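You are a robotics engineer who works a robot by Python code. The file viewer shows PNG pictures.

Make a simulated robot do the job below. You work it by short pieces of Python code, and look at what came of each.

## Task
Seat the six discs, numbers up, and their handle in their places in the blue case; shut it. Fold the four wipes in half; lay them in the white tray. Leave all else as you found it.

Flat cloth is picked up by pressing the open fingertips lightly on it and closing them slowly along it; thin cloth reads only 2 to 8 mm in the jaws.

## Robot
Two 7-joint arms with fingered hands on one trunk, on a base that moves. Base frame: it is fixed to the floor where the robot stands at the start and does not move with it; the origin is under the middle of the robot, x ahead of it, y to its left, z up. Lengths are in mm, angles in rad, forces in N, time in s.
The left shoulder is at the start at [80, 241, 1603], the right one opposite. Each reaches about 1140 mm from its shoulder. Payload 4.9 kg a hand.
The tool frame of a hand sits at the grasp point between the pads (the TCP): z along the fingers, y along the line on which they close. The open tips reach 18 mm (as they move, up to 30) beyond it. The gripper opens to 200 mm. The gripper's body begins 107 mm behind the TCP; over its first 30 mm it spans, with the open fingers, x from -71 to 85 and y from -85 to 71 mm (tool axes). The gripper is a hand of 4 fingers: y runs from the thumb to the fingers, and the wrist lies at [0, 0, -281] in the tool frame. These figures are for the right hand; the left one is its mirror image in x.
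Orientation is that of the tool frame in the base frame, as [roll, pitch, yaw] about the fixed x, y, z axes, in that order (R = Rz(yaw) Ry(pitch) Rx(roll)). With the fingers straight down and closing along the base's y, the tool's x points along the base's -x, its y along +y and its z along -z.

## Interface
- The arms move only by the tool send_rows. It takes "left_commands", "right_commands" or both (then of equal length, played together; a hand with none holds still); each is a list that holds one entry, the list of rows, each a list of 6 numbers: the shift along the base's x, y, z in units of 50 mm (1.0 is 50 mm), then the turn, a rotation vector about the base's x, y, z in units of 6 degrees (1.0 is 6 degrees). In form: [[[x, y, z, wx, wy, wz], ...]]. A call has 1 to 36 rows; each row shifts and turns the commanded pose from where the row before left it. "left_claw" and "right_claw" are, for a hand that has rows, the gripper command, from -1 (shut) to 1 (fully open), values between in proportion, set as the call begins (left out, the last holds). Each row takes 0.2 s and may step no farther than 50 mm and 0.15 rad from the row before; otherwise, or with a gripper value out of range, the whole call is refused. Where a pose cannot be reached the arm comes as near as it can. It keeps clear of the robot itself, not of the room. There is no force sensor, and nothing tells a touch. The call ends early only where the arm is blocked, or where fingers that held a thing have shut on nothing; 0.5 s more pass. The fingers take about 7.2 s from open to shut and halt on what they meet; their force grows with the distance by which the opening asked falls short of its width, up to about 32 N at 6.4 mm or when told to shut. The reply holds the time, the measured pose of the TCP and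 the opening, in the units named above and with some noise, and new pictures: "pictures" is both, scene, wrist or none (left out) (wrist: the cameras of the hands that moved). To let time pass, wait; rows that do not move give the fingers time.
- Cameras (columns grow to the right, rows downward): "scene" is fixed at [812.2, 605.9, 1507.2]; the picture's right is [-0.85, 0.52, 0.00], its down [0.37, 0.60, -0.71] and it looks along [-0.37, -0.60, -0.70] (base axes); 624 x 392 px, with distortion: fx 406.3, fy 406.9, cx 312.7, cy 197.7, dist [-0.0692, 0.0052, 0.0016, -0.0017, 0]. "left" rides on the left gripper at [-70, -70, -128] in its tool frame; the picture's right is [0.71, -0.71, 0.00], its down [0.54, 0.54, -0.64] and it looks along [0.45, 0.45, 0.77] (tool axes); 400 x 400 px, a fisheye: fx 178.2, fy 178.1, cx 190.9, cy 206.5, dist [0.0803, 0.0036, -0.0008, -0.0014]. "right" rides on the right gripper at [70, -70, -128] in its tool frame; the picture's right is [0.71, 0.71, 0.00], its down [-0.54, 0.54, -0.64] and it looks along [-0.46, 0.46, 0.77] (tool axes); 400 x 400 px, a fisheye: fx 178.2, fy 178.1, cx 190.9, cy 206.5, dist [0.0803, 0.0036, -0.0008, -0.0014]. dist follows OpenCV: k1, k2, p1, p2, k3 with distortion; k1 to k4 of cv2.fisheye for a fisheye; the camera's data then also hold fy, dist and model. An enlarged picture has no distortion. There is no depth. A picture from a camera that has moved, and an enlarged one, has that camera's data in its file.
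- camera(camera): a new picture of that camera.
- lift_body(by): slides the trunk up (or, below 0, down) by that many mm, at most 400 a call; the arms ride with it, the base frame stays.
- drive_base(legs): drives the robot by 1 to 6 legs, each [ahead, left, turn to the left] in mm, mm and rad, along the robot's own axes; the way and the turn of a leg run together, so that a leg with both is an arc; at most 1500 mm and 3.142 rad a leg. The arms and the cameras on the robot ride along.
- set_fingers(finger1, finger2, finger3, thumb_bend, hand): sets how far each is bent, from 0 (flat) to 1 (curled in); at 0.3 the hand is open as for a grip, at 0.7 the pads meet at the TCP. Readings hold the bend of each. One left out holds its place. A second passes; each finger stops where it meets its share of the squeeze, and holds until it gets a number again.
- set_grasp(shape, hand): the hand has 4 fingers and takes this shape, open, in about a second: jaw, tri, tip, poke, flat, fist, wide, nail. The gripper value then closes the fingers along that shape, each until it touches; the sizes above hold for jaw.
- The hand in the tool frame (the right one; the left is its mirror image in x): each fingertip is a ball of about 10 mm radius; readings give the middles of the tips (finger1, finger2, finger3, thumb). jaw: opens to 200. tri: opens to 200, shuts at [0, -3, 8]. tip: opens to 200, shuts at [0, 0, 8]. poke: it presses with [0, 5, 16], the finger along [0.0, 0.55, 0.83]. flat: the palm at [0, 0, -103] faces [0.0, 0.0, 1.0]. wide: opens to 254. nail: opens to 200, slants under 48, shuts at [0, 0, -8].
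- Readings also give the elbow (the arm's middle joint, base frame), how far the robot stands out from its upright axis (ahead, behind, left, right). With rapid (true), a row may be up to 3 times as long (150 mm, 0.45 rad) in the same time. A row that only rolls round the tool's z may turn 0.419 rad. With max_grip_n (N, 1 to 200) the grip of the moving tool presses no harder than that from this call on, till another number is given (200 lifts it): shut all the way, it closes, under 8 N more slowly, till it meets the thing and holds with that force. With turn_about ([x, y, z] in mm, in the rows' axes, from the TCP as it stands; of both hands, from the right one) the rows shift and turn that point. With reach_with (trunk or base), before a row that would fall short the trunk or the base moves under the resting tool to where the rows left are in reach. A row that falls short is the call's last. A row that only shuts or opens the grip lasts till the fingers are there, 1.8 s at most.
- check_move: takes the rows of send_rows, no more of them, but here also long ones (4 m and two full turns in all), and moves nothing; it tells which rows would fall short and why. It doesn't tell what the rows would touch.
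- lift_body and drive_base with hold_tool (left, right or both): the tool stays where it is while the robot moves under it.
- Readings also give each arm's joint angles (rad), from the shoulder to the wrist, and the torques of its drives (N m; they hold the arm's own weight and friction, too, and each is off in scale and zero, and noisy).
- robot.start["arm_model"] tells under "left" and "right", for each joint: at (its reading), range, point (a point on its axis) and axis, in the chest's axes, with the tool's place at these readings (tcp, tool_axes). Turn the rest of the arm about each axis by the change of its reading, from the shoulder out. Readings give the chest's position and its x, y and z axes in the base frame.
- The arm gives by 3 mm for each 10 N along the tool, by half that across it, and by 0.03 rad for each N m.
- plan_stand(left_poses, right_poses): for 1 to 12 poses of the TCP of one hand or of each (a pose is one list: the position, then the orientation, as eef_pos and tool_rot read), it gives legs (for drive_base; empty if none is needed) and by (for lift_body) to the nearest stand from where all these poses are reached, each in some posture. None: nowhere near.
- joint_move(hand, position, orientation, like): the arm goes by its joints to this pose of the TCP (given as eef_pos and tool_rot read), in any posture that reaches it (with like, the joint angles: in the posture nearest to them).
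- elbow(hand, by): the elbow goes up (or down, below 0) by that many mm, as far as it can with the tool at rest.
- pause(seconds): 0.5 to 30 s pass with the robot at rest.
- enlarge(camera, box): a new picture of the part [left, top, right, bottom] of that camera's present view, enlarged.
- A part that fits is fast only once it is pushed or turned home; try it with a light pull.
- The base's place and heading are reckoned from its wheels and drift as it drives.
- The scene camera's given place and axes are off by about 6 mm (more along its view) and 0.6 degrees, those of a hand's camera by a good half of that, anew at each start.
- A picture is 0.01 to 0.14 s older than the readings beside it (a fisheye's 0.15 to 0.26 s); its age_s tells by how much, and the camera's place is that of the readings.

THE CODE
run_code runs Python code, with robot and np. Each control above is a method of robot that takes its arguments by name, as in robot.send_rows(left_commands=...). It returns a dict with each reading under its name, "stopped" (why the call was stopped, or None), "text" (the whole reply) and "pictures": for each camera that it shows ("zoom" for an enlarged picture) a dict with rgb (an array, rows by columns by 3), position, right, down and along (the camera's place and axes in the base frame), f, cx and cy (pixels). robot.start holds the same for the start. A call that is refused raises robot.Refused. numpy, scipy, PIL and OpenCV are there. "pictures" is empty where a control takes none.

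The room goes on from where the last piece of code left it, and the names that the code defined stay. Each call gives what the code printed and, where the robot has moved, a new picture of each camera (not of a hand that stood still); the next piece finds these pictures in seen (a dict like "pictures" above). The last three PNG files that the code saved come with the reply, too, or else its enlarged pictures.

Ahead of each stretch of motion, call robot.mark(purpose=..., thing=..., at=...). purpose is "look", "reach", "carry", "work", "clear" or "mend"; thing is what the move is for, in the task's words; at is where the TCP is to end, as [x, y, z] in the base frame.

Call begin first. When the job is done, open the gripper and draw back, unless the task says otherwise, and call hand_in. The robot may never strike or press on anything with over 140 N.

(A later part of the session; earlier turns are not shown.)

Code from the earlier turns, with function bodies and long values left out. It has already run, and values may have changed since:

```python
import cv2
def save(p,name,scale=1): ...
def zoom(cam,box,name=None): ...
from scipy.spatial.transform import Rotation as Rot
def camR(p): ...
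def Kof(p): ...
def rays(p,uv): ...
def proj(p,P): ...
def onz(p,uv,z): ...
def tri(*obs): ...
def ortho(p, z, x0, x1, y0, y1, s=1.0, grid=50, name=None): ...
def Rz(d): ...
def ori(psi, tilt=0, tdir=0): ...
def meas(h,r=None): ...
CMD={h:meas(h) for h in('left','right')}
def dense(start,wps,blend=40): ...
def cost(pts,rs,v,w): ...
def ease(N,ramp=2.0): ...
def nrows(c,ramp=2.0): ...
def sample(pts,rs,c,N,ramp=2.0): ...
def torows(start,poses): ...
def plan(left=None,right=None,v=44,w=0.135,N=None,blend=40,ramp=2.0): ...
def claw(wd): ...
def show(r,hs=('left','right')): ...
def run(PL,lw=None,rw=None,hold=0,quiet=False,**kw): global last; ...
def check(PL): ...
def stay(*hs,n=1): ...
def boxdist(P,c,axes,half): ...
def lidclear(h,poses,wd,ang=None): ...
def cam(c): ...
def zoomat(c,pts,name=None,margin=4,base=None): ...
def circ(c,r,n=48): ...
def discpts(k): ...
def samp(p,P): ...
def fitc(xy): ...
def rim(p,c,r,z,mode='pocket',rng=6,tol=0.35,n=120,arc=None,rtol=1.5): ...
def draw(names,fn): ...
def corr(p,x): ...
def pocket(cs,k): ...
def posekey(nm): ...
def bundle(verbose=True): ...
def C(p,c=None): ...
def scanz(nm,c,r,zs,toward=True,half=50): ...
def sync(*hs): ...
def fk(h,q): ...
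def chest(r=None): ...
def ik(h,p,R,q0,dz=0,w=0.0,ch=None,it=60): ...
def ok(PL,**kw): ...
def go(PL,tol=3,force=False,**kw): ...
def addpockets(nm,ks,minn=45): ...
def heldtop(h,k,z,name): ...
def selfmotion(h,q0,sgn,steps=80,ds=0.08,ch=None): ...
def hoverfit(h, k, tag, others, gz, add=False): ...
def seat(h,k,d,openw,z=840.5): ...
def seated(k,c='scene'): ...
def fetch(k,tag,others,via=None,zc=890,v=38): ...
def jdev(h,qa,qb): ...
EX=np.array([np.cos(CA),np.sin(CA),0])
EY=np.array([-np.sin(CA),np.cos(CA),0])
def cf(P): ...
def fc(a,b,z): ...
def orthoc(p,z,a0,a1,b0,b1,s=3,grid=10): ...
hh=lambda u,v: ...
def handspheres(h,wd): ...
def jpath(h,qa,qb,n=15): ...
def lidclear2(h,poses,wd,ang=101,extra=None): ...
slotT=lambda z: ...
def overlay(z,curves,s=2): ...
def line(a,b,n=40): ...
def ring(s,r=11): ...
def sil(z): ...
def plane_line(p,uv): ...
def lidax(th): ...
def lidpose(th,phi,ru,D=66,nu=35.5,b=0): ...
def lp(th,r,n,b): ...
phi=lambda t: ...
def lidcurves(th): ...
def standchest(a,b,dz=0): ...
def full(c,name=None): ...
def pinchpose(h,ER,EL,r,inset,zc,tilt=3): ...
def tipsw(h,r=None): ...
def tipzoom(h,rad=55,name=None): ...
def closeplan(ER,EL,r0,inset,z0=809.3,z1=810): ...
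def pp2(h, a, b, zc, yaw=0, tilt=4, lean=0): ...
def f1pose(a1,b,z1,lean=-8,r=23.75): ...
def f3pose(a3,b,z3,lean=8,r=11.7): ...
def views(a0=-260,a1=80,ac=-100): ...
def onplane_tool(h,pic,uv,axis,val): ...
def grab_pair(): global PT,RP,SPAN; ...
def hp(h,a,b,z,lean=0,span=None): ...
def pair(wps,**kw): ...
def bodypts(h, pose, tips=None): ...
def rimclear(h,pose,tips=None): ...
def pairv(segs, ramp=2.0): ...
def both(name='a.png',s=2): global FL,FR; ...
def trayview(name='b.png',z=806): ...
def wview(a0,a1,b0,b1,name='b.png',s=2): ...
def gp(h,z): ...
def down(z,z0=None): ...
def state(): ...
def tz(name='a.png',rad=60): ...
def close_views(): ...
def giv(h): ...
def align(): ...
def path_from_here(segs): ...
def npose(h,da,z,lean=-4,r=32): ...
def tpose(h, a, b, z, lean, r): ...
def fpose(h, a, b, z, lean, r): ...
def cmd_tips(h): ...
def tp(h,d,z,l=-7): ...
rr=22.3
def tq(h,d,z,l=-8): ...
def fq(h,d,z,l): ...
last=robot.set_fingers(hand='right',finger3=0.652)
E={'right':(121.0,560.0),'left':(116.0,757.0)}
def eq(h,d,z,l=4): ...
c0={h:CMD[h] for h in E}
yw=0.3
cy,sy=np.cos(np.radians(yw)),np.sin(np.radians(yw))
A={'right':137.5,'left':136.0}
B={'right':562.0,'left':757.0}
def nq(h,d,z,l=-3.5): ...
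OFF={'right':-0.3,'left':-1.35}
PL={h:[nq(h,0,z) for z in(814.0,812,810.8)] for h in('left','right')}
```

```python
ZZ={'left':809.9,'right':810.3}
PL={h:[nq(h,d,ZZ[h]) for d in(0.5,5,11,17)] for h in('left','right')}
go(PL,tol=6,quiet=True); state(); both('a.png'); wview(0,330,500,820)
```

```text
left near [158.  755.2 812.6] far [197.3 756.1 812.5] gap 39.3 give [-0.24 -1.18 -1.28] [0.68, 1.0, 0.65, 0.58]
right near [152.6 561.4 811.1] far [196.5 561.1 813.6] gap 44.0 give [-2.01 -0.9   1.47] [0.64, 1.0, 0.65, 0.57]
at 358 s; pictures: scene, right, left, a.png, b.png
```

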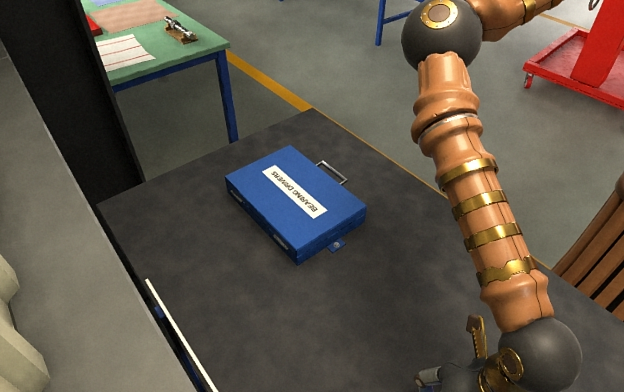

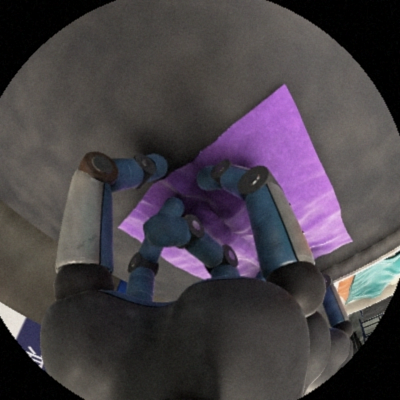

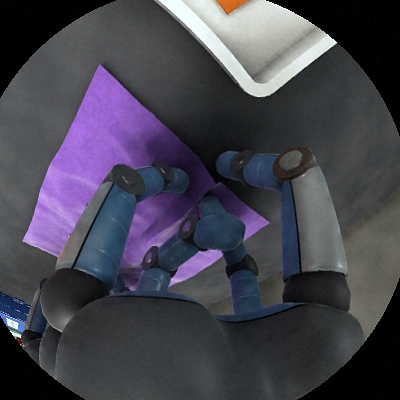

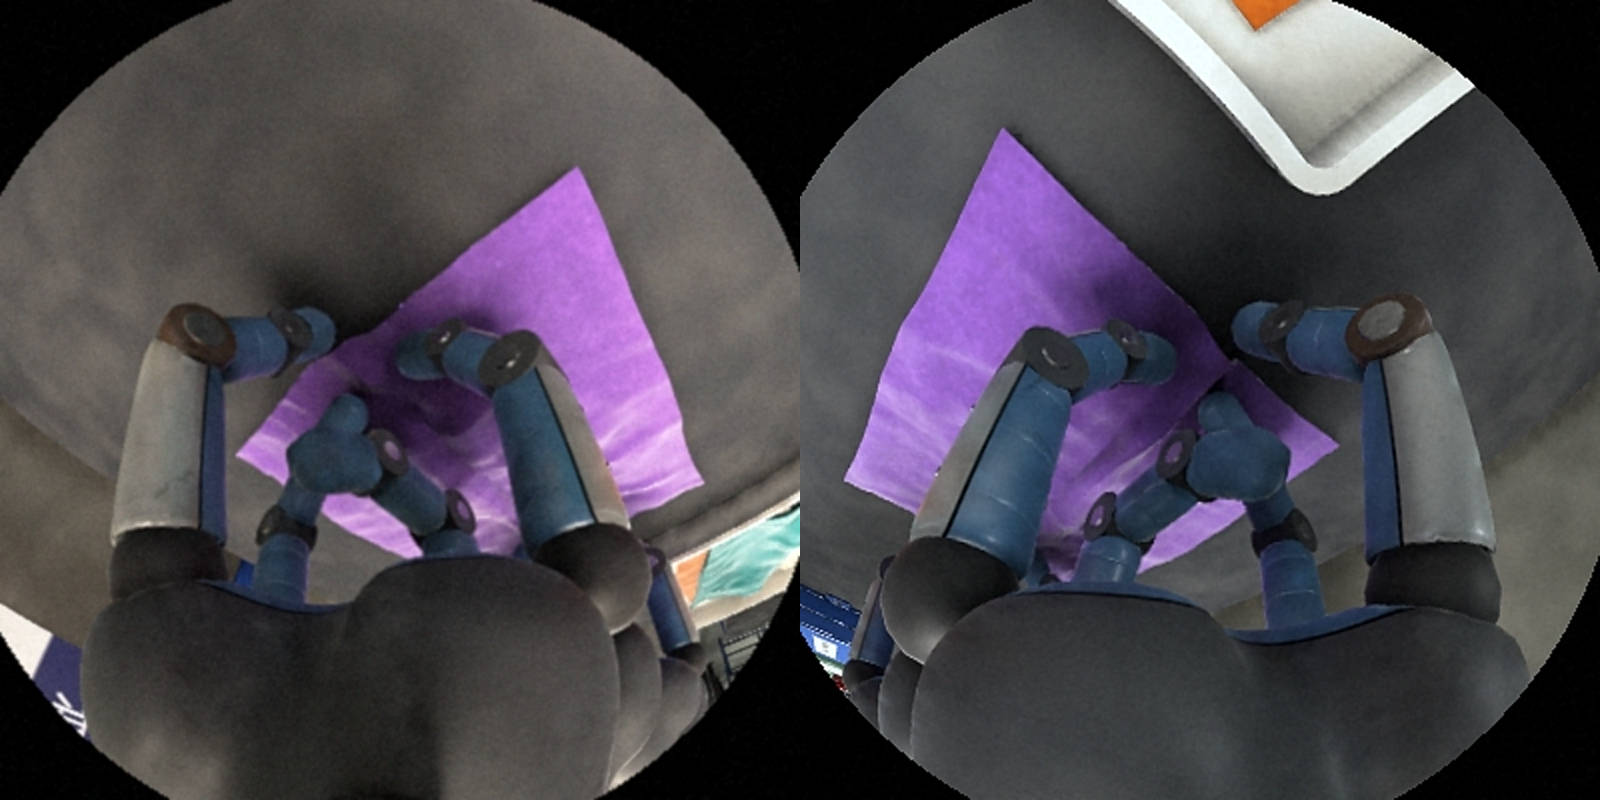

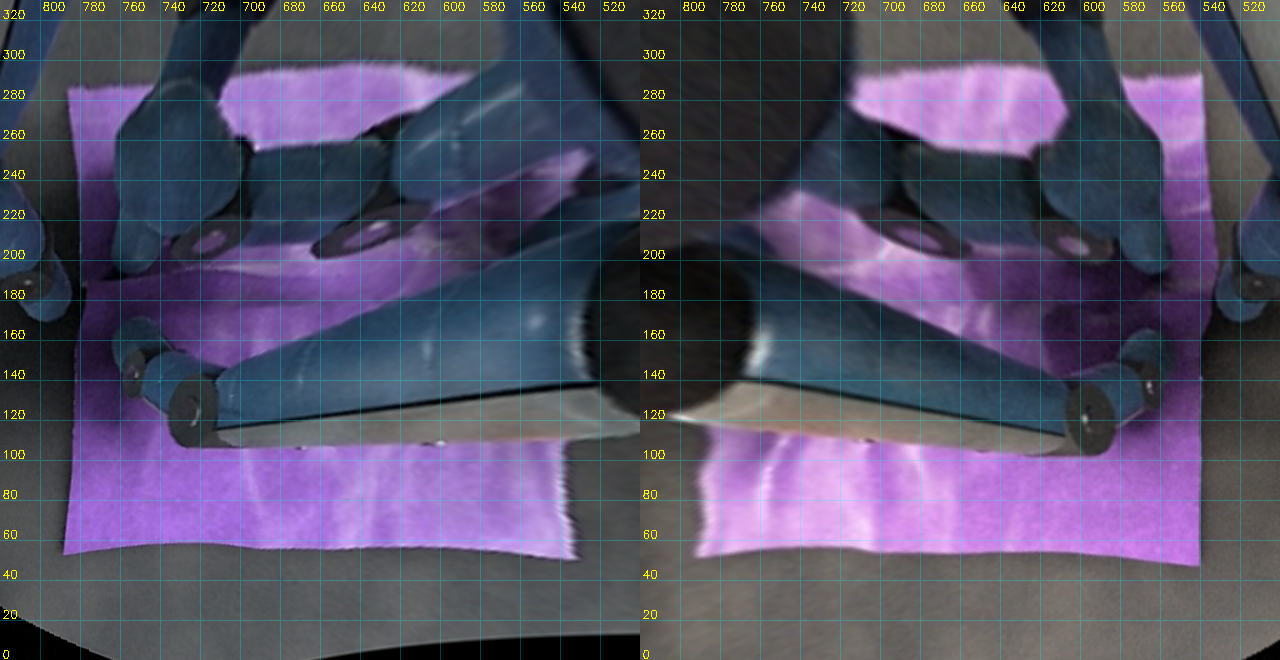

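```python
G={'left':(176,757),'right':(176,562)}
close_views()
```

```text
at 358 s; pictures: a.png
```

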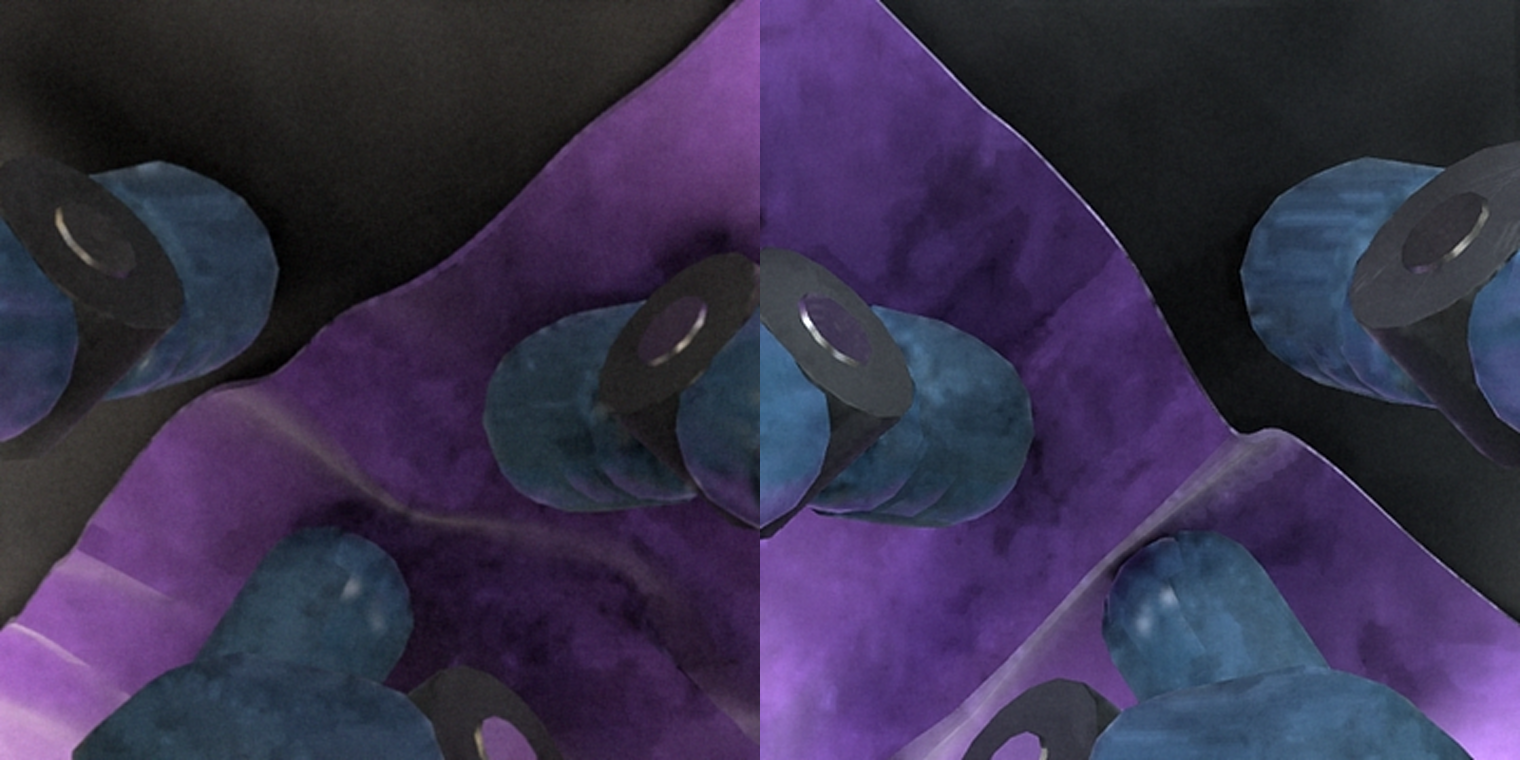

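```python
zl=zoomat('left',np.array([fc(G['left'][0]+i*25,G['left'][1]+j,z) for i in(-1,1) for j,z in((-14,800),(40,820))]))
zr=zoomat('right',np.array([fc(G['right'][0]+i*25,G['right'][1]-j,z) for i in(-1,1) for j,z in((-14,800),(40,820))]))
def rayz(q,u,v,zs):
    d=np.array(q['along'])+np.array(q['right'])*(u-q['cx'])/q['f']+np.array(q['down'])*(v-q['cy'])/q['f']
    p=np.array(q['position'])
    return [cf(p+d*(z-p[2])/d[2]).round(1).tolist() for z in zs]
for nm,q,u,v in(('Lcrest',zl,1235-760,432),('Lfoot',zl,1285-760,432),('Lfoot0',zl,1130-760,258),('Lcr2',zl,1110-760,555),('Rcrest',zr,220,386),('Rvalley',zr,275,372),('Rcr',zr,410,512),('Rcr0',zr,350,310)):
    print(nm,rayz(q,u/1.9,v/1.9,(801,806,811,816,821)))
```

```text
Lcrest [[191.6, 776.2, 801.0], [188.4, 777.5, 806.0], [185.2, 778.8, 811.0], [182.0, 780.2, 816.0], [178.8, 781.5, 821.0]]
Lfoot [[196.3, 780.4, 801.0], [193.0, 781.6, 806.0], [189.6, 782.8, 811.0], [186.2, 784.0, 816.0], [182.9, 785.2, 821.0]]
Lfoot0 [[164.8, 782.9, 801.0], [162.5, 784.0, 806.0], [160.2, 785.1, 811.0], [158.0, 786.2, 816.0], [155.7, 787.3, 821.0]]
Lcr2 [[193.8, 752.8, 801.0], [190.5, 755.0, 806.0], [187.2, 757.1, 811.0], [184.0, 759.2, 816.0], [180.7, 761.4, 821.0]]
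Rcrest [[192.3, 533.9, 801.0], [189.0, 532.7, 806.0], [185.8, 531.6, 811.0], [182.6, 530.4, 816.0], [179.3, 529.2, 821.0]]
Rvalley [[185.8, 537.2, 801.0], [182.8, 535.9, 806.0], [179.8, 534.6, 811.0], [176.8, 533.3, 816.0], [173.7, 532.0, 821.0]]
Rcr [[188.7, 562.1, 801.0], [185.6, 560.0, 806.0], [182.5, 557.8, 811.0], [179.3, 555.7, 816.0], [176.2, 553.6, 821.0]]
Rcr0 [[173.0, 537.8, 801.0], [170.4, 536.5, 806.0], [167.8, 535.2, 811.0], [165.3, 533.8, 816.0], [162.7, 532.5, 821.0]]
at 358 s; pictures: 1059_zoom.png, 1061_zoom.png
```

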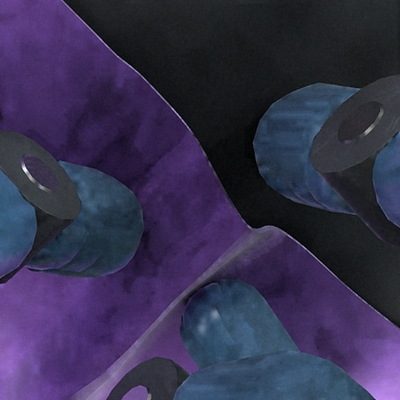

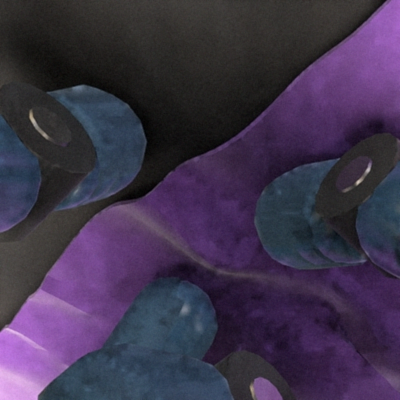

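```python
def about(h,pt,dlean=0,da=0,dz=0,db=0):
    # commanded pose turned about the point pt (tool frame) and shifted (case frame)
    p,R=CMD[h]; Q=p+R.apply(pt); R2=Rot.from_rotvec(EY*np.radians(dlean))*R
    return Q+EX*da+EY*db+np.array([0,0,dz])-R2.apply(pt),R2
tl=np.array(last['left_fingertips'])[0]; tr=np.array(last['right_fingertips'])[0]
print(tl,tr,EX,EY)
PL={'left':[about('left',tl,dl,d,0) for dl,d in((-1,3),(-2,8),(-2,13),(-2,17))],
    'right':[about('right',tr,0,d,0.3) for d in(4,10,16,21)]}
go(PL,tol=6,quiet=True); state(); both('c.png'); wview(0,330,500,820)
G={'left':(192,757),'right':(192,562)}
close_views()
```

```text
[-16.7   0.7   5.7] [22.1 -0.1  9.1] [0.99 0.13 0.  ] [-0.13  0.99  0.  ]
left near [169.3 755.3 811.7] far [213.8 755.7 815.6] gap 44.7 give [-0.64 -1.6   0.46] [0.65, 1.0, 0.65, 0.58]
right near [172.4 561.1 812.2] far [217.8 561.1 813.7] gap 45.4 give [-1.72 -0.89  1.17] [0.64, 1.0, 0.65, 0.57]
at 359 s; pictures: scene, right, left, c.png, b.png, a.png
```

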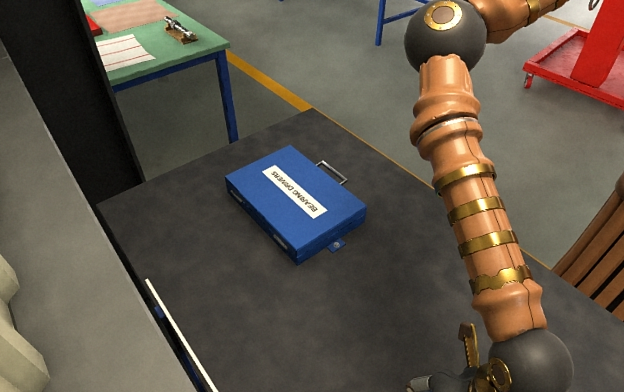

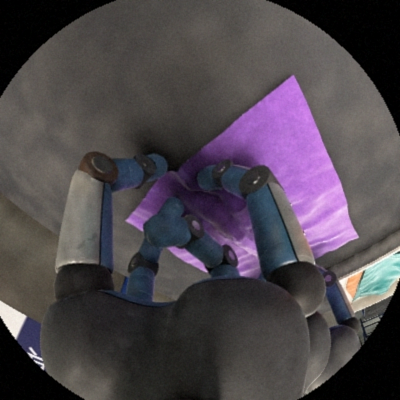

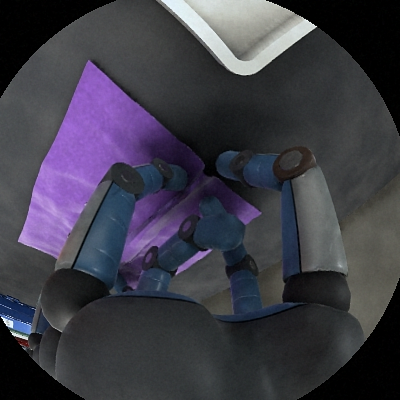

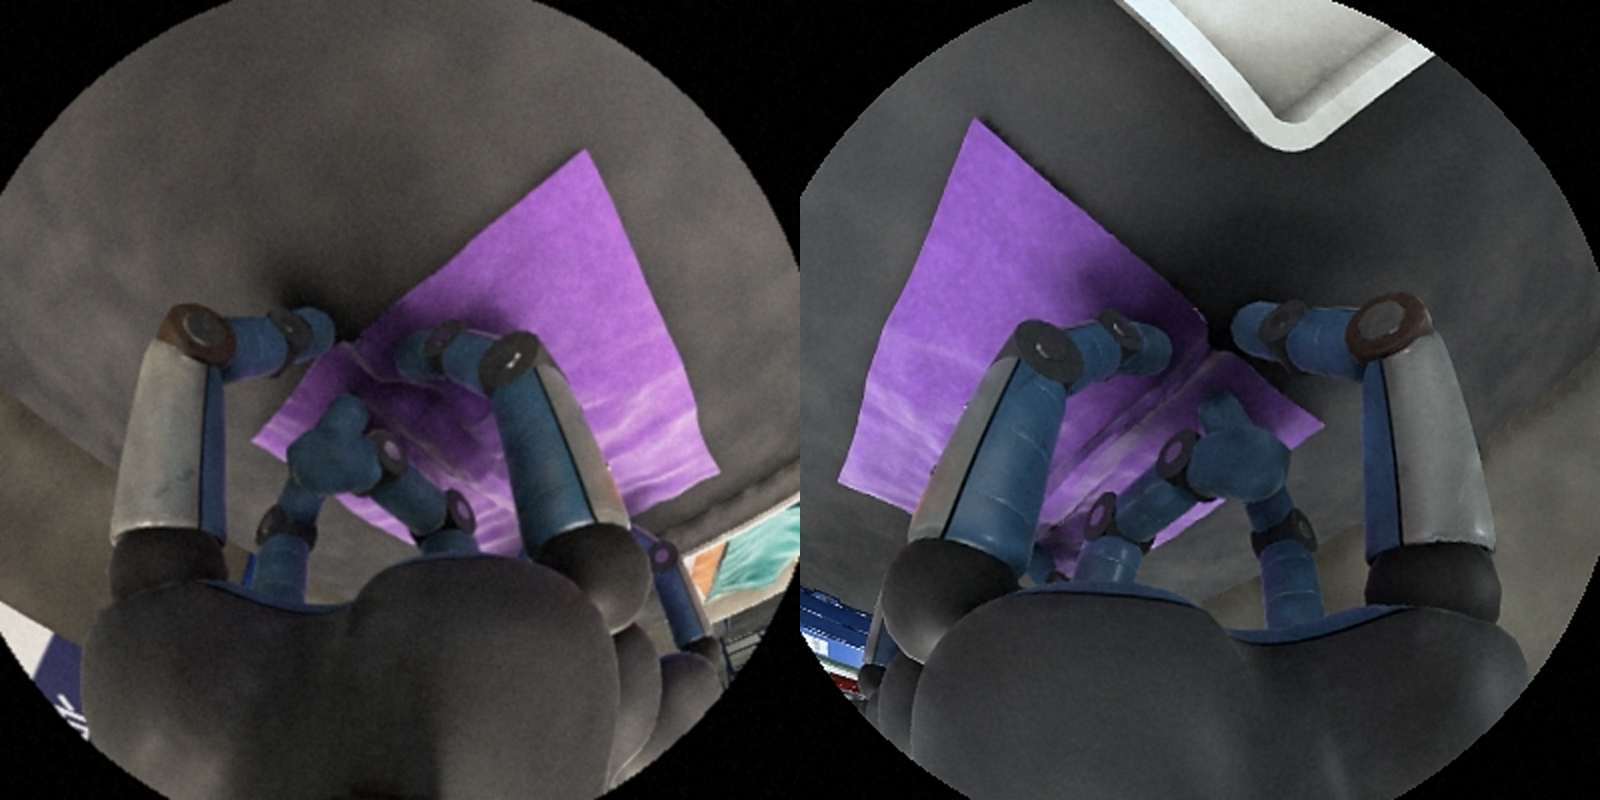

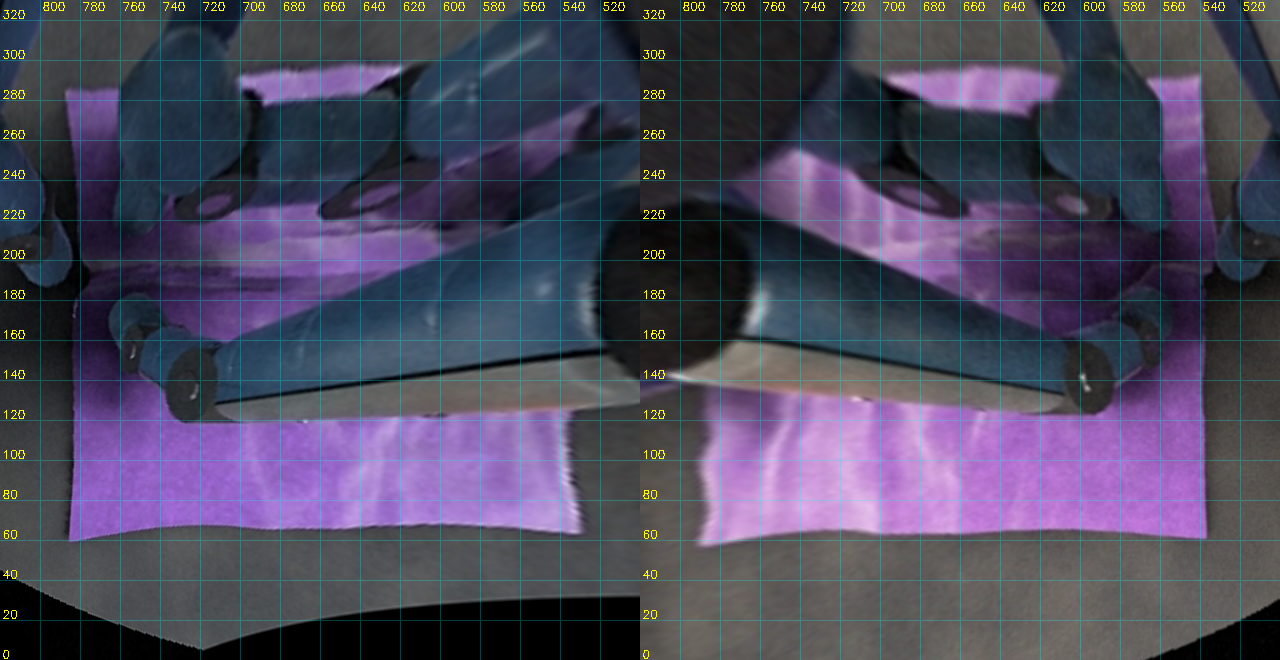

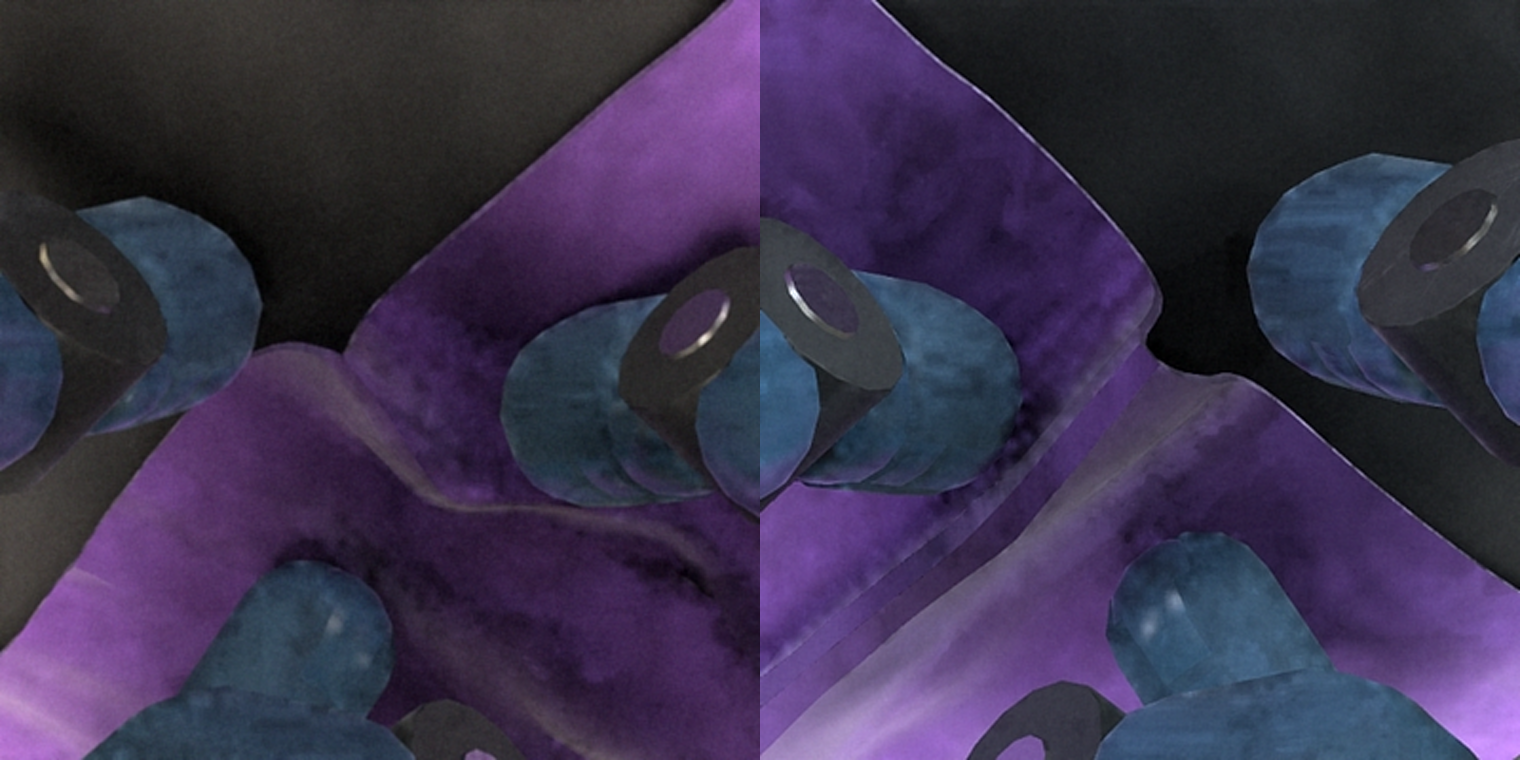

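```python
zl=zoomat('left',np.array([fc(G['left'][0]+i*25,G['left'][1]+j,z) for i in(-1,1) for j,z in((-14,800),(40,820))]))
zr=zoomat('right',np.array([fc(G['right'][0]+i*25,G['right'][1]-j,z) for i in(-1,1) for j,z in((-14,800),(40,820))]))
for nm,q,u,v in(('Lnotch',zl,1140-760,345),('Lnotch2',zl,1160-760,365),('Lfootfar',zl,1240-760,378),('Lfootnear',zl,1158-760,292),('Lcr2',zl,1010-760,490),('Lcr3',zl,1020-760,535),('Rnotch',zr,345,352),('Rfootfar',zr,270,348),('Rfootnear',zr,375,305),('Rcr',zr,445,500)):
    print(nm,rayz(q,u/1.9,v/1.9,(801,806,811,816,821,826)))
save(np.hstack([cv2.resize(np.clip((q['rgb']/255.)**0.6*255,0,255).astype(np.uint8),None,fx=1.9,fy=1.9,interpolation=cv2.INTER_CUBIC) for q in(zr,zl)]),'a.png')
```

```text
Lnotch [[190.1, 776.0, 801.0], [187.3, 777.4, 806.0], [184.5, 778.8, 811.0], [181.7, 780.2, 816.0], [178.9, 781.5, 821.0], [176.1, 782.9, 826.0]]
Lnotch2 [[193.9, 775.8, 801.0], [191.0, 777.2, 806.0], [188.0, 778.6, 811.0], [185.1, 780.0, 816.0], [182.2, 781.3, 821.0], [179.2, 782.7, 826.0]]
Lfootfar [[202.6, 781.1, 801.0], [199.4, 782.3, 806.0], [196.2, 783.5, 811.0], [192.9, 784.7, 816.0], [189.7, 785.9, 821.0], [186.4, 787.1, 826.0]]
Lfootnear [[186.6, 782.0, 801.0], [183.9, 783.2, 806.0], [181.2, 784.4, 811.0], [178.5, 785.5, 816.0], [175.8, 786.7, 821.0], [173.1, 787.9, 826.0]]
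Lcr2 [[193.1, 751.3, 801.0], [190.2, 753.5, 806.0], [187.3, 755.7, 811.0], [184.4, 758.0, 816.0], [181.4, 760.2, 821.0], [178.5, 762.4, 826.0]]
Lcr3 [[199.0, 747.1, 801.0], [195.9, 749.4, 806.0], [192.8, 751.8, 811.0], [189.7, 754.2, 816.0], [186.6, 756.6, 821.0], [183.5, 758.9, 826.0]]
Rnotch [[193.1, 540.6, 801.0], [190.6, 539.2, 806.0], [188.0, 537.8, 811.0], [185.5, 536.5, 816.0], [183.0, 535.1, 821.0], [180.4, 533.7, 826.0]]
Rfootfar [[199.3, 534.2, 801.0], [196.5, 533.0, 806.0], [193.8, 531.9, 811.0], [191.0, 530.7, 816.0], [188.3, 529.6, 821.0], [185.6, 528.4, 826.0]]
Rfootnear [[186.1, 538.9, 801.0], [183.8, 537.5, 806.0], [181.5, 536.2, 811.0], [179.2, 534.9, 816.0], [176.9, 533.6, 821.0], [174.6, 532.3, 826.0]]
Rcr [[199.2, 563.2, 801.0], [196.4, 561.0, 806.0], [193.7, 558.9, 811.0], [190.9, 556.8, 816.0], [188.2, 554.7, 821.0], [185.5, 552.5, 826.0]]
at 359 s; pictures: a.png
```

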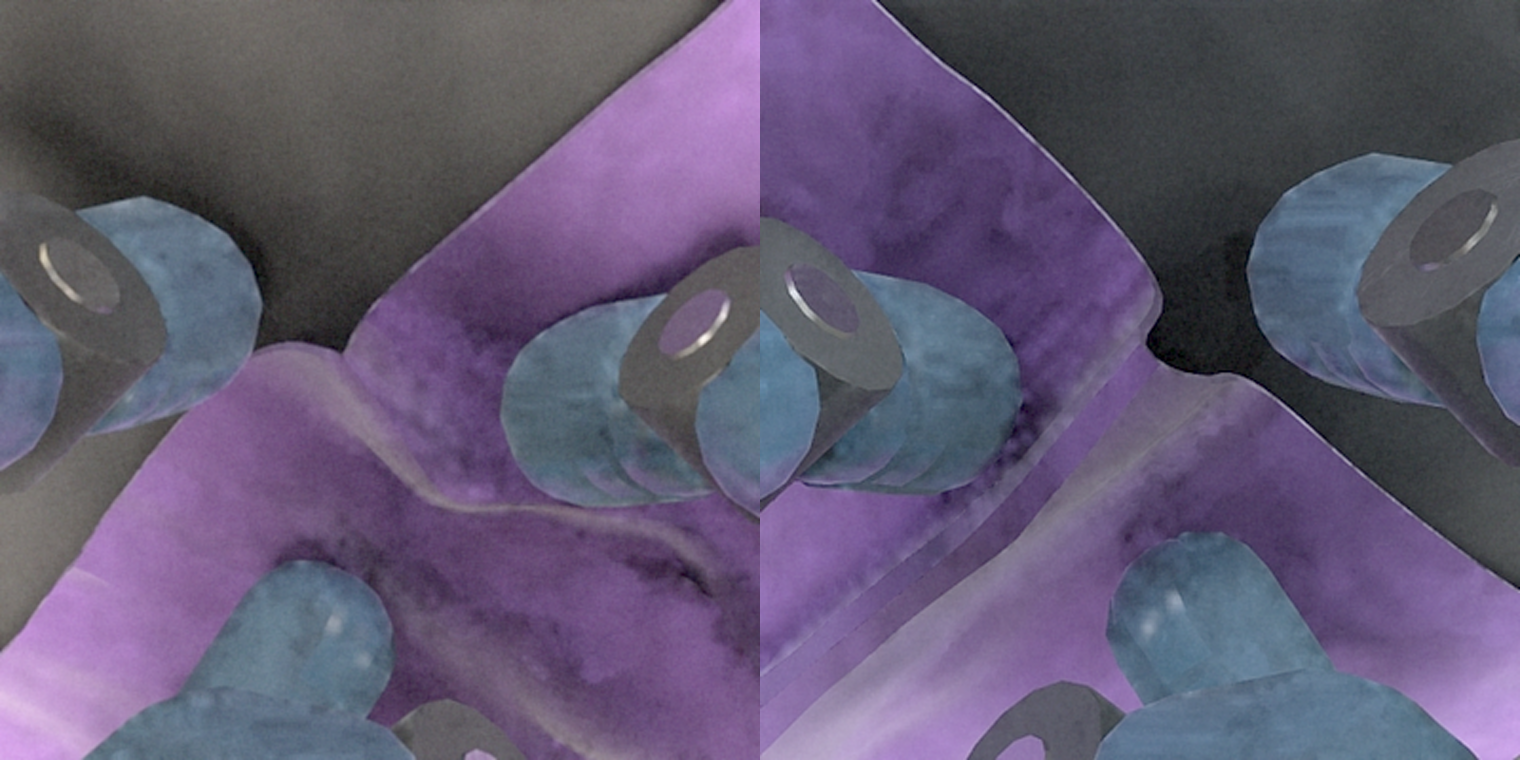

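```python
AF={'left':212,'right':212}
def fq(h,d,z,l=4): return fpose(h,AF[h]+d,B[h],z-OFF[h],l,rr)
robot.mark(purpose='work',thing='purple wipe',at=[float(v) for v in fq('right',-13,810.6)[0]])
PL={'left':[fq('left',2,816.0,-1.5),fq('left',1,814,2),fq('left',0,812,4),fq('left',0,810.6),fq('left',-3,810.6),fq('left',-8,810.6),fq('left',-13,810.6)],
    'right':[fq('right',5,815.6,-0.5),fq('right',2,814,2),fq('right',0,812,4),fq('right',0,810.6),fq('right',-3,810.6),fq('right',-8,810.6),fq('right',-13,810.6)]}
go(PL,tol=6,quiet=True); state(); both('c.png'); wview(0,330,500,820)
def cviews():
    global zl,zr
    zl=zoomat('left',np.array([fc(G['left'][0]+i*25,G['left'][1]+j,z) for i in(-1,1) for j,z in((-14,800),(40,820))]))
    zr=zoomat('right',np.array([fc(G['right'][0]+i*25,G['right'][1]-j,z) for i in(-1,1) for j,z in((-14,800),(40,820))]))
    save(np.hstack([cv2.resize(np.clip((q['rgb']/255.)**0.6*255,0,255).astype(np.uint8),None,fx=1.9,fy=1.9,interpolation=cv2.INTER_CUBIC) for q in(zr,zl)]),'a.png')
G={'left':(178,757),'right':(178,562)}
cviews()
```

```text
left near [154.8 754.9 814.8] far [199.9 755.8 812.3] gap 45.2 give [ 0.3  -1.5  -0.17] [0.65, 1.0, 0.65, 0.58]
right near [154.4 560.7 814.7] far [200.5 560.8 811.2] gap 46.2 give [ 0.32 -1.03  0.78] [0.65, 1.0, 0.65, 0.57]
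at 361 s; pictures: scene, right, left, c.png, b.png, a.png
```

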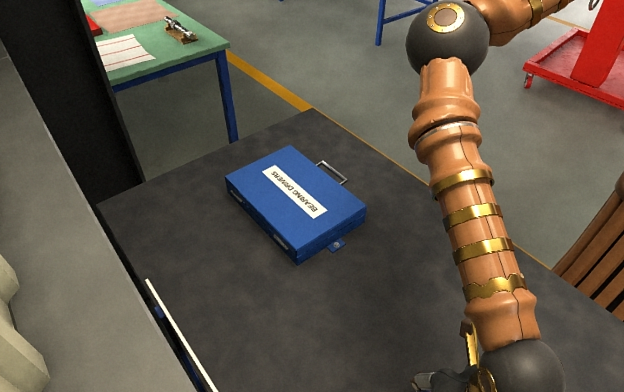

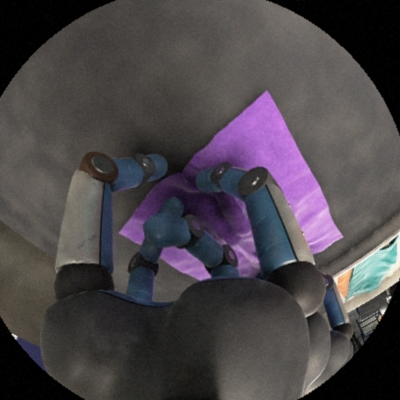

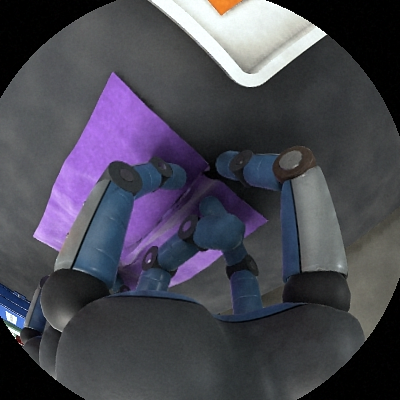

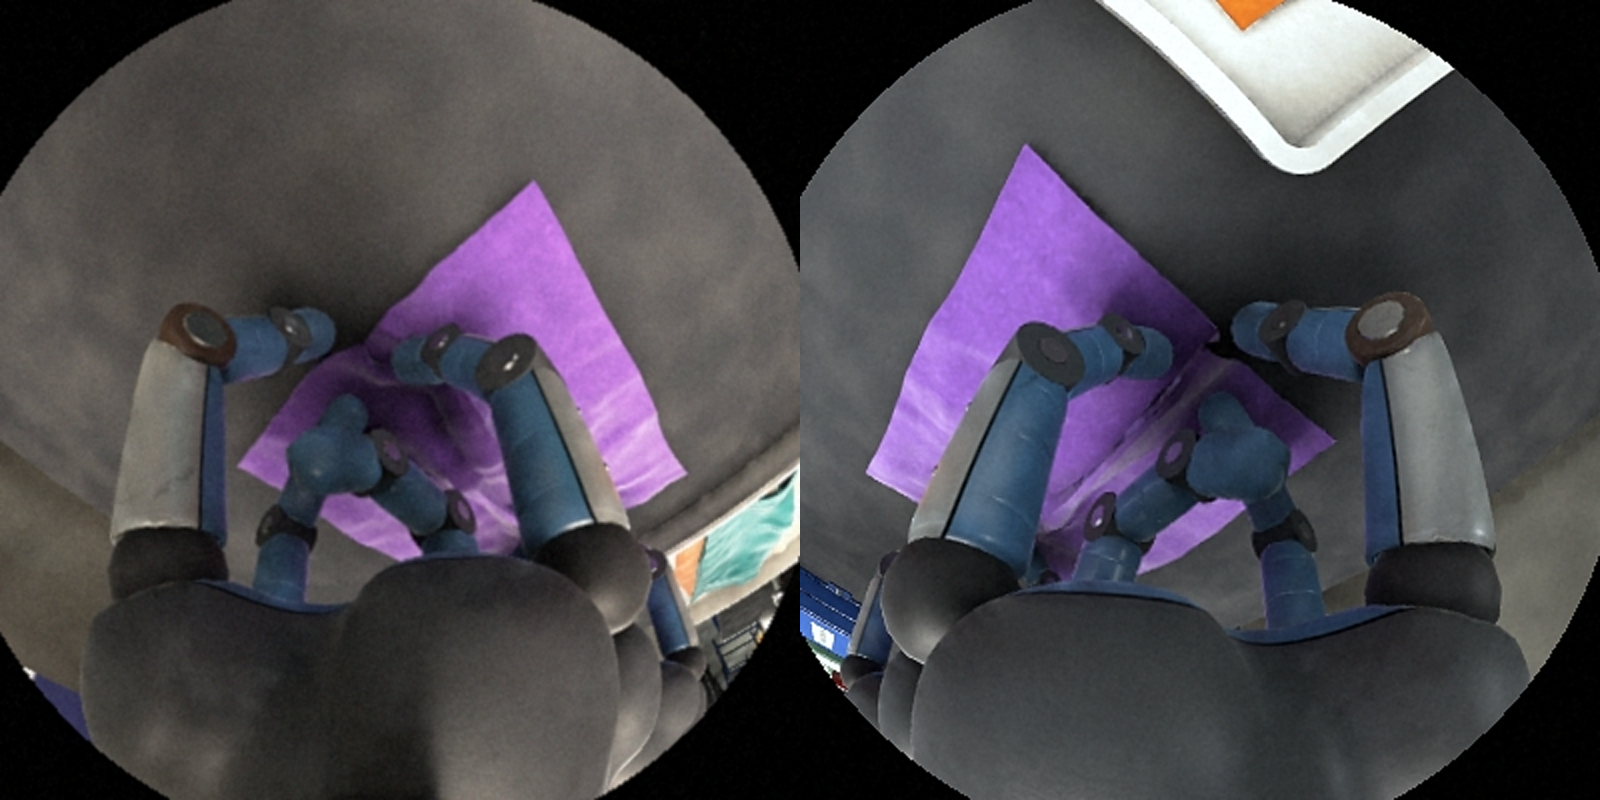

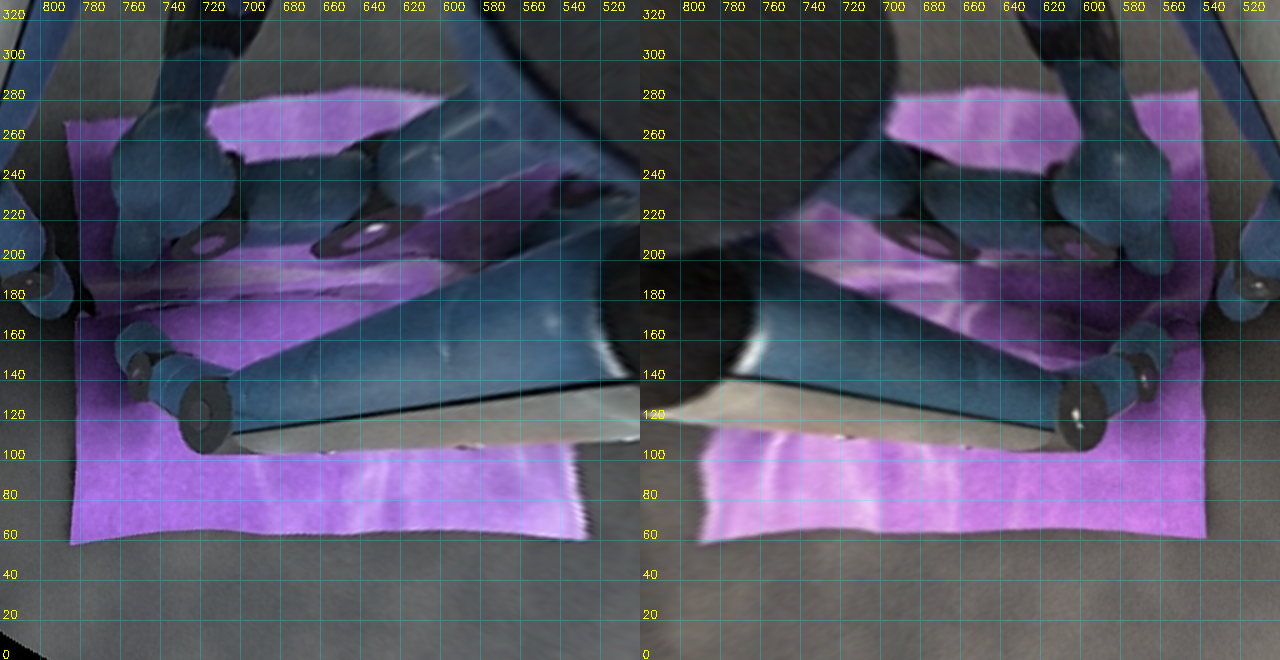

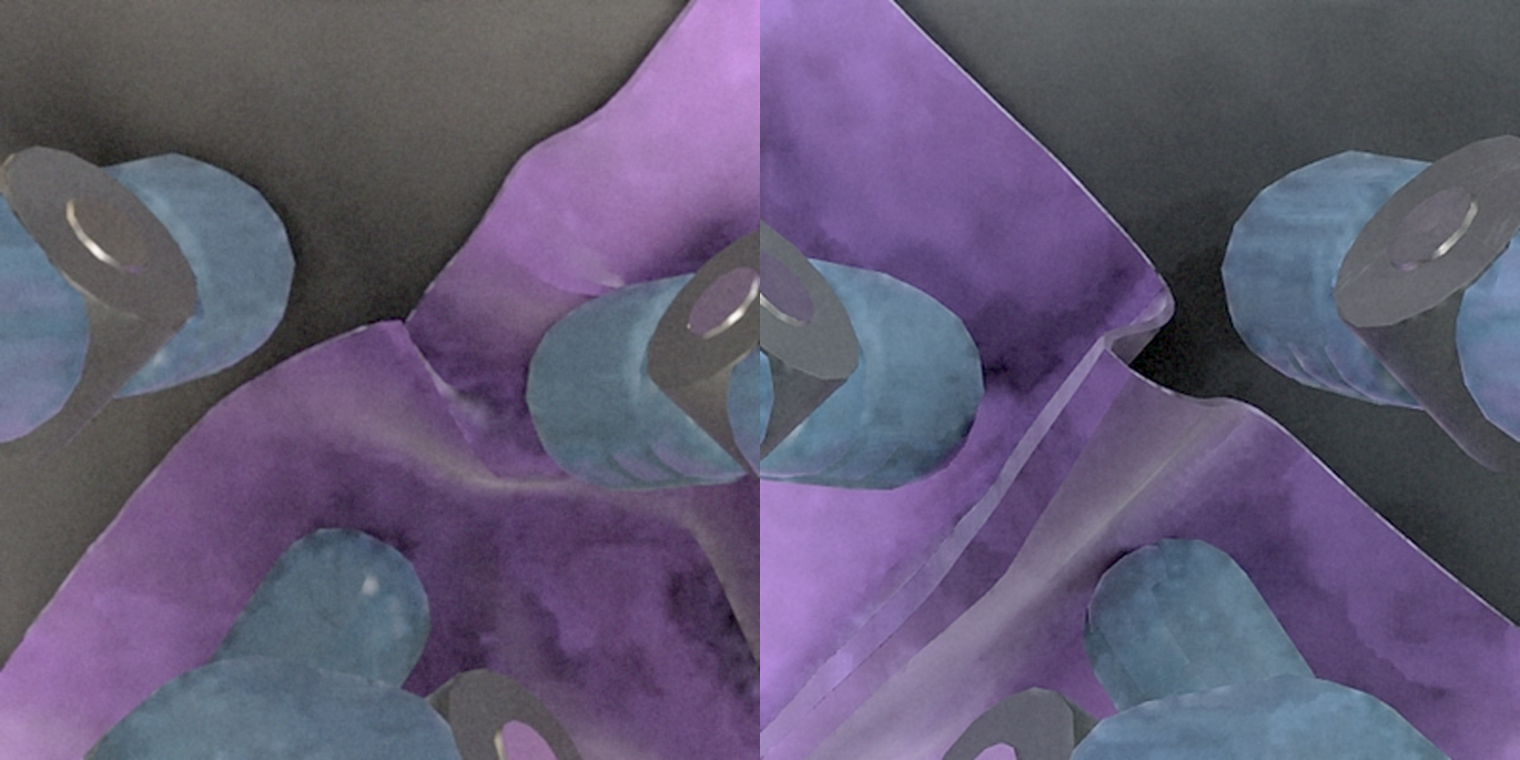

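```python
for nm,q,u,v in(('Lfootnear',zl,1172-760,305),('Lnotch',zl,1105-760,342),('Ltop2',zl,1135-760,370),('Lfootfar',zl,1245-760,402),('Lcr2',zl,1000-760,478),('Lcr3',zl,1020-760,545),('Rnotch',zr,405,322),('Rfootfar',zr,225,395),('Rnear1',zr,460,245),('Rnear2',zr,530,150),('Rnear3',zr,610,105),('Rcr',zr,490,478)):
    print(nm,rayz(q,u/1.9,v/1.9,(801,806,811,816,821,826)))
print(cf(np.array(zl['position'])),cf(np.array(zr['position'])))
# views of each end from the other hand's camera and from the scene
z1=zoomat('left',np.array([fc(178+i*40,562+j,z) for i in(-1,1) for j,z in((-30,800),(40,830))]))
z2=zoomat('right',np.array([fc(178+i*40,757+j,z) for i in(-1,1) for j,z in((30,800),(-40,830))]))
save(np.hstack([cv2.resize(np.clip((q['rgb']/255.)**0.6*255,0,255).astype(np.uint8),(700,700),interpolation=cv2.INTER_CUBIC) for q in(z1,z2)]),'a.png')
```

```text
Lfootnear [[174.5, 782.8, 801.0], [172.6, 783.8, 806.0], [170.8, 784.8, 811.0], [168.9, 785.8, 816.0], [167.0, 786.9, 821.0], [165.1, 787.9, 826.0]]
Lnotch [[172.4, 774.3, 801.0], [170.6, 775.6, 806.0], [168.8, 776.9, 811.0], [167.0, 778.2, 816.0], [165.2, 779.5, 821.0], [163.4, 780.8, 826.0]]
Ltop2 [[177.5, 774.4, 801.0], [175.5, 775.7, 806.0], [173.5, 777.0, 811.0], [171.6, 778.3, 816.0], [169.6, 779.5, 821.0], [167.6, 780.8, 826.0]]
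Lfootfar [[189.8, 780.8, 801.0], [187.4, 781.9, 806.0], [185.1, 783.0, 811.0], [182.7, 784.1, 816.0], [180.3, 785.2, 821.0], [178.0, 786.3, 826.0]]
Lcr2 [[176.4, 753.1, 801.0], [174.5, 755.0, 806.0], [172.5, 757.0, 811.0], [170.6, 759.0, 816.0], [168.7, 760.9, 821.0], [166.7, 762.9, 826.0]]
Lcr3 [[185.0, 748.0, 801.0], [182.8, 750.1, 806.0], [180.5, 752.3, 811.0], [178.3, 754.4, 816.0], [176.1, 756.5, 821.0], [173.9, 758.7, 826.0]]
Rnotch [[171.3, 542.7, 801.0], [169.5, 541.3, 806.0], [167.8, 539.9, 811.0], [166.0, 538.5, 816.0], [164.2, 537.2, 821.0], [162.5, 535.8, 826.0]]
Rfootfar [[193.1, 534.0, 801.0], [190.6, 532.9, 806.0], [188.2, 531.8, 811.0], [185.7, 530.7, 816.0], [183.3, 529.6, 821.0], [180.8, 528.5, 826.0]]
Rnear1 [[160.2, 540.7, 801.0], [158.8, 539.4, 806.0], [157.4, 538.0, 811.0], [156.0, 536.7, 816.0], [154.6, 535.4, 821.0], [153.2, 534.1, 826.0]]
Rnear2 [[147.4, 538.5, 801.0], [146.4, 537.3, 806.0], [145.4, 536.1, 811.0], [144.4, 534.8, 816.0], [143.4, 533.6, 821.0], [142.4, 532.3, 826.0]]
Rnear3 [[138.1, 541.1, 801.0], [137.4, 539.7, 806.0], [136.7, 538.4, 811.0], [136.0, 537.1, 816.0], [135.3, 535.8, 821.0], [134.6, 534.5, 826.0]]
Rcr [[178.9, 564.2, 801.0], [176.9, 562.1, 806.0], [174.9, 560.0, 811.0], [172.9, 558.0, 816.0], [170.9, 555.9, 821.0], [168.9, 553.9, 826.0]]
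[115.64 814.91 958.1 ] [116.18 499.76 957.7 ]
at 361 s; pictures: a.png
```

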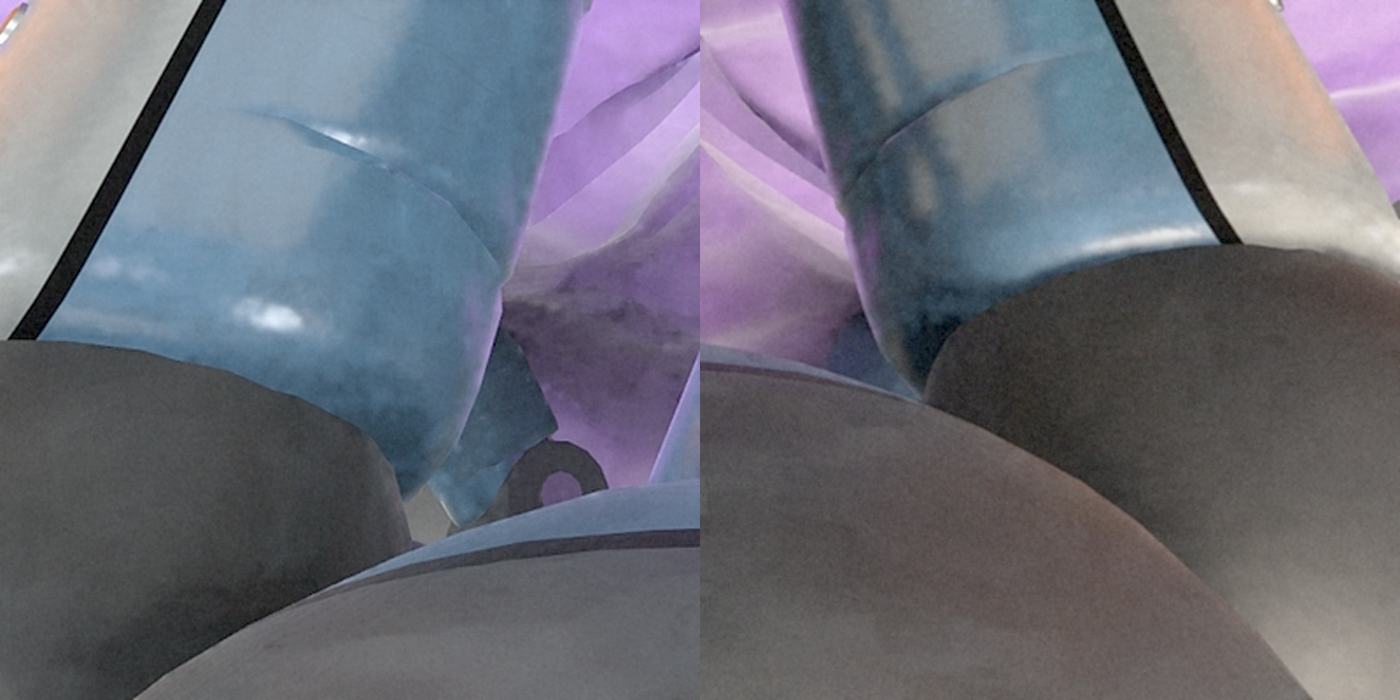

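```python
PL={'left':[fq('left',-14,810.6),fq('left',-16,810.6),fq('left',-18,810.6),fq('left',-18,810.9,2),fq('left',-18,811.1,0.5)],
    'right':[fq('right',-16,810.4),fq('right',-20,810.4),fq('right',-24,810.4),fq('right',-24,810.7,2),fq('right',-24,811.0,0.5)]}
go(PL,tol=6,quiet=True); state(); both('c.png'); wview(0,330,500,820)
G={'left':(172,757),'right':(167,562)}
cviews()
```

```text
left near [149.7 754.8 812.1] far [194.9 755.7 812.4] gap 45.2 give [ 0.4  -1.57 -0.62] [0.65, 1.0, 0.65, 0.58]
right near [143.8 560.5 812.7] far [188.8 561.1 811.7] gap 45.0 give [-0.34 -0.8   0.83] [0.66, 1.0, 0.65, 0.57]
at 363 s; pictures: scene, right, left, c.png, b.png, a.png
```

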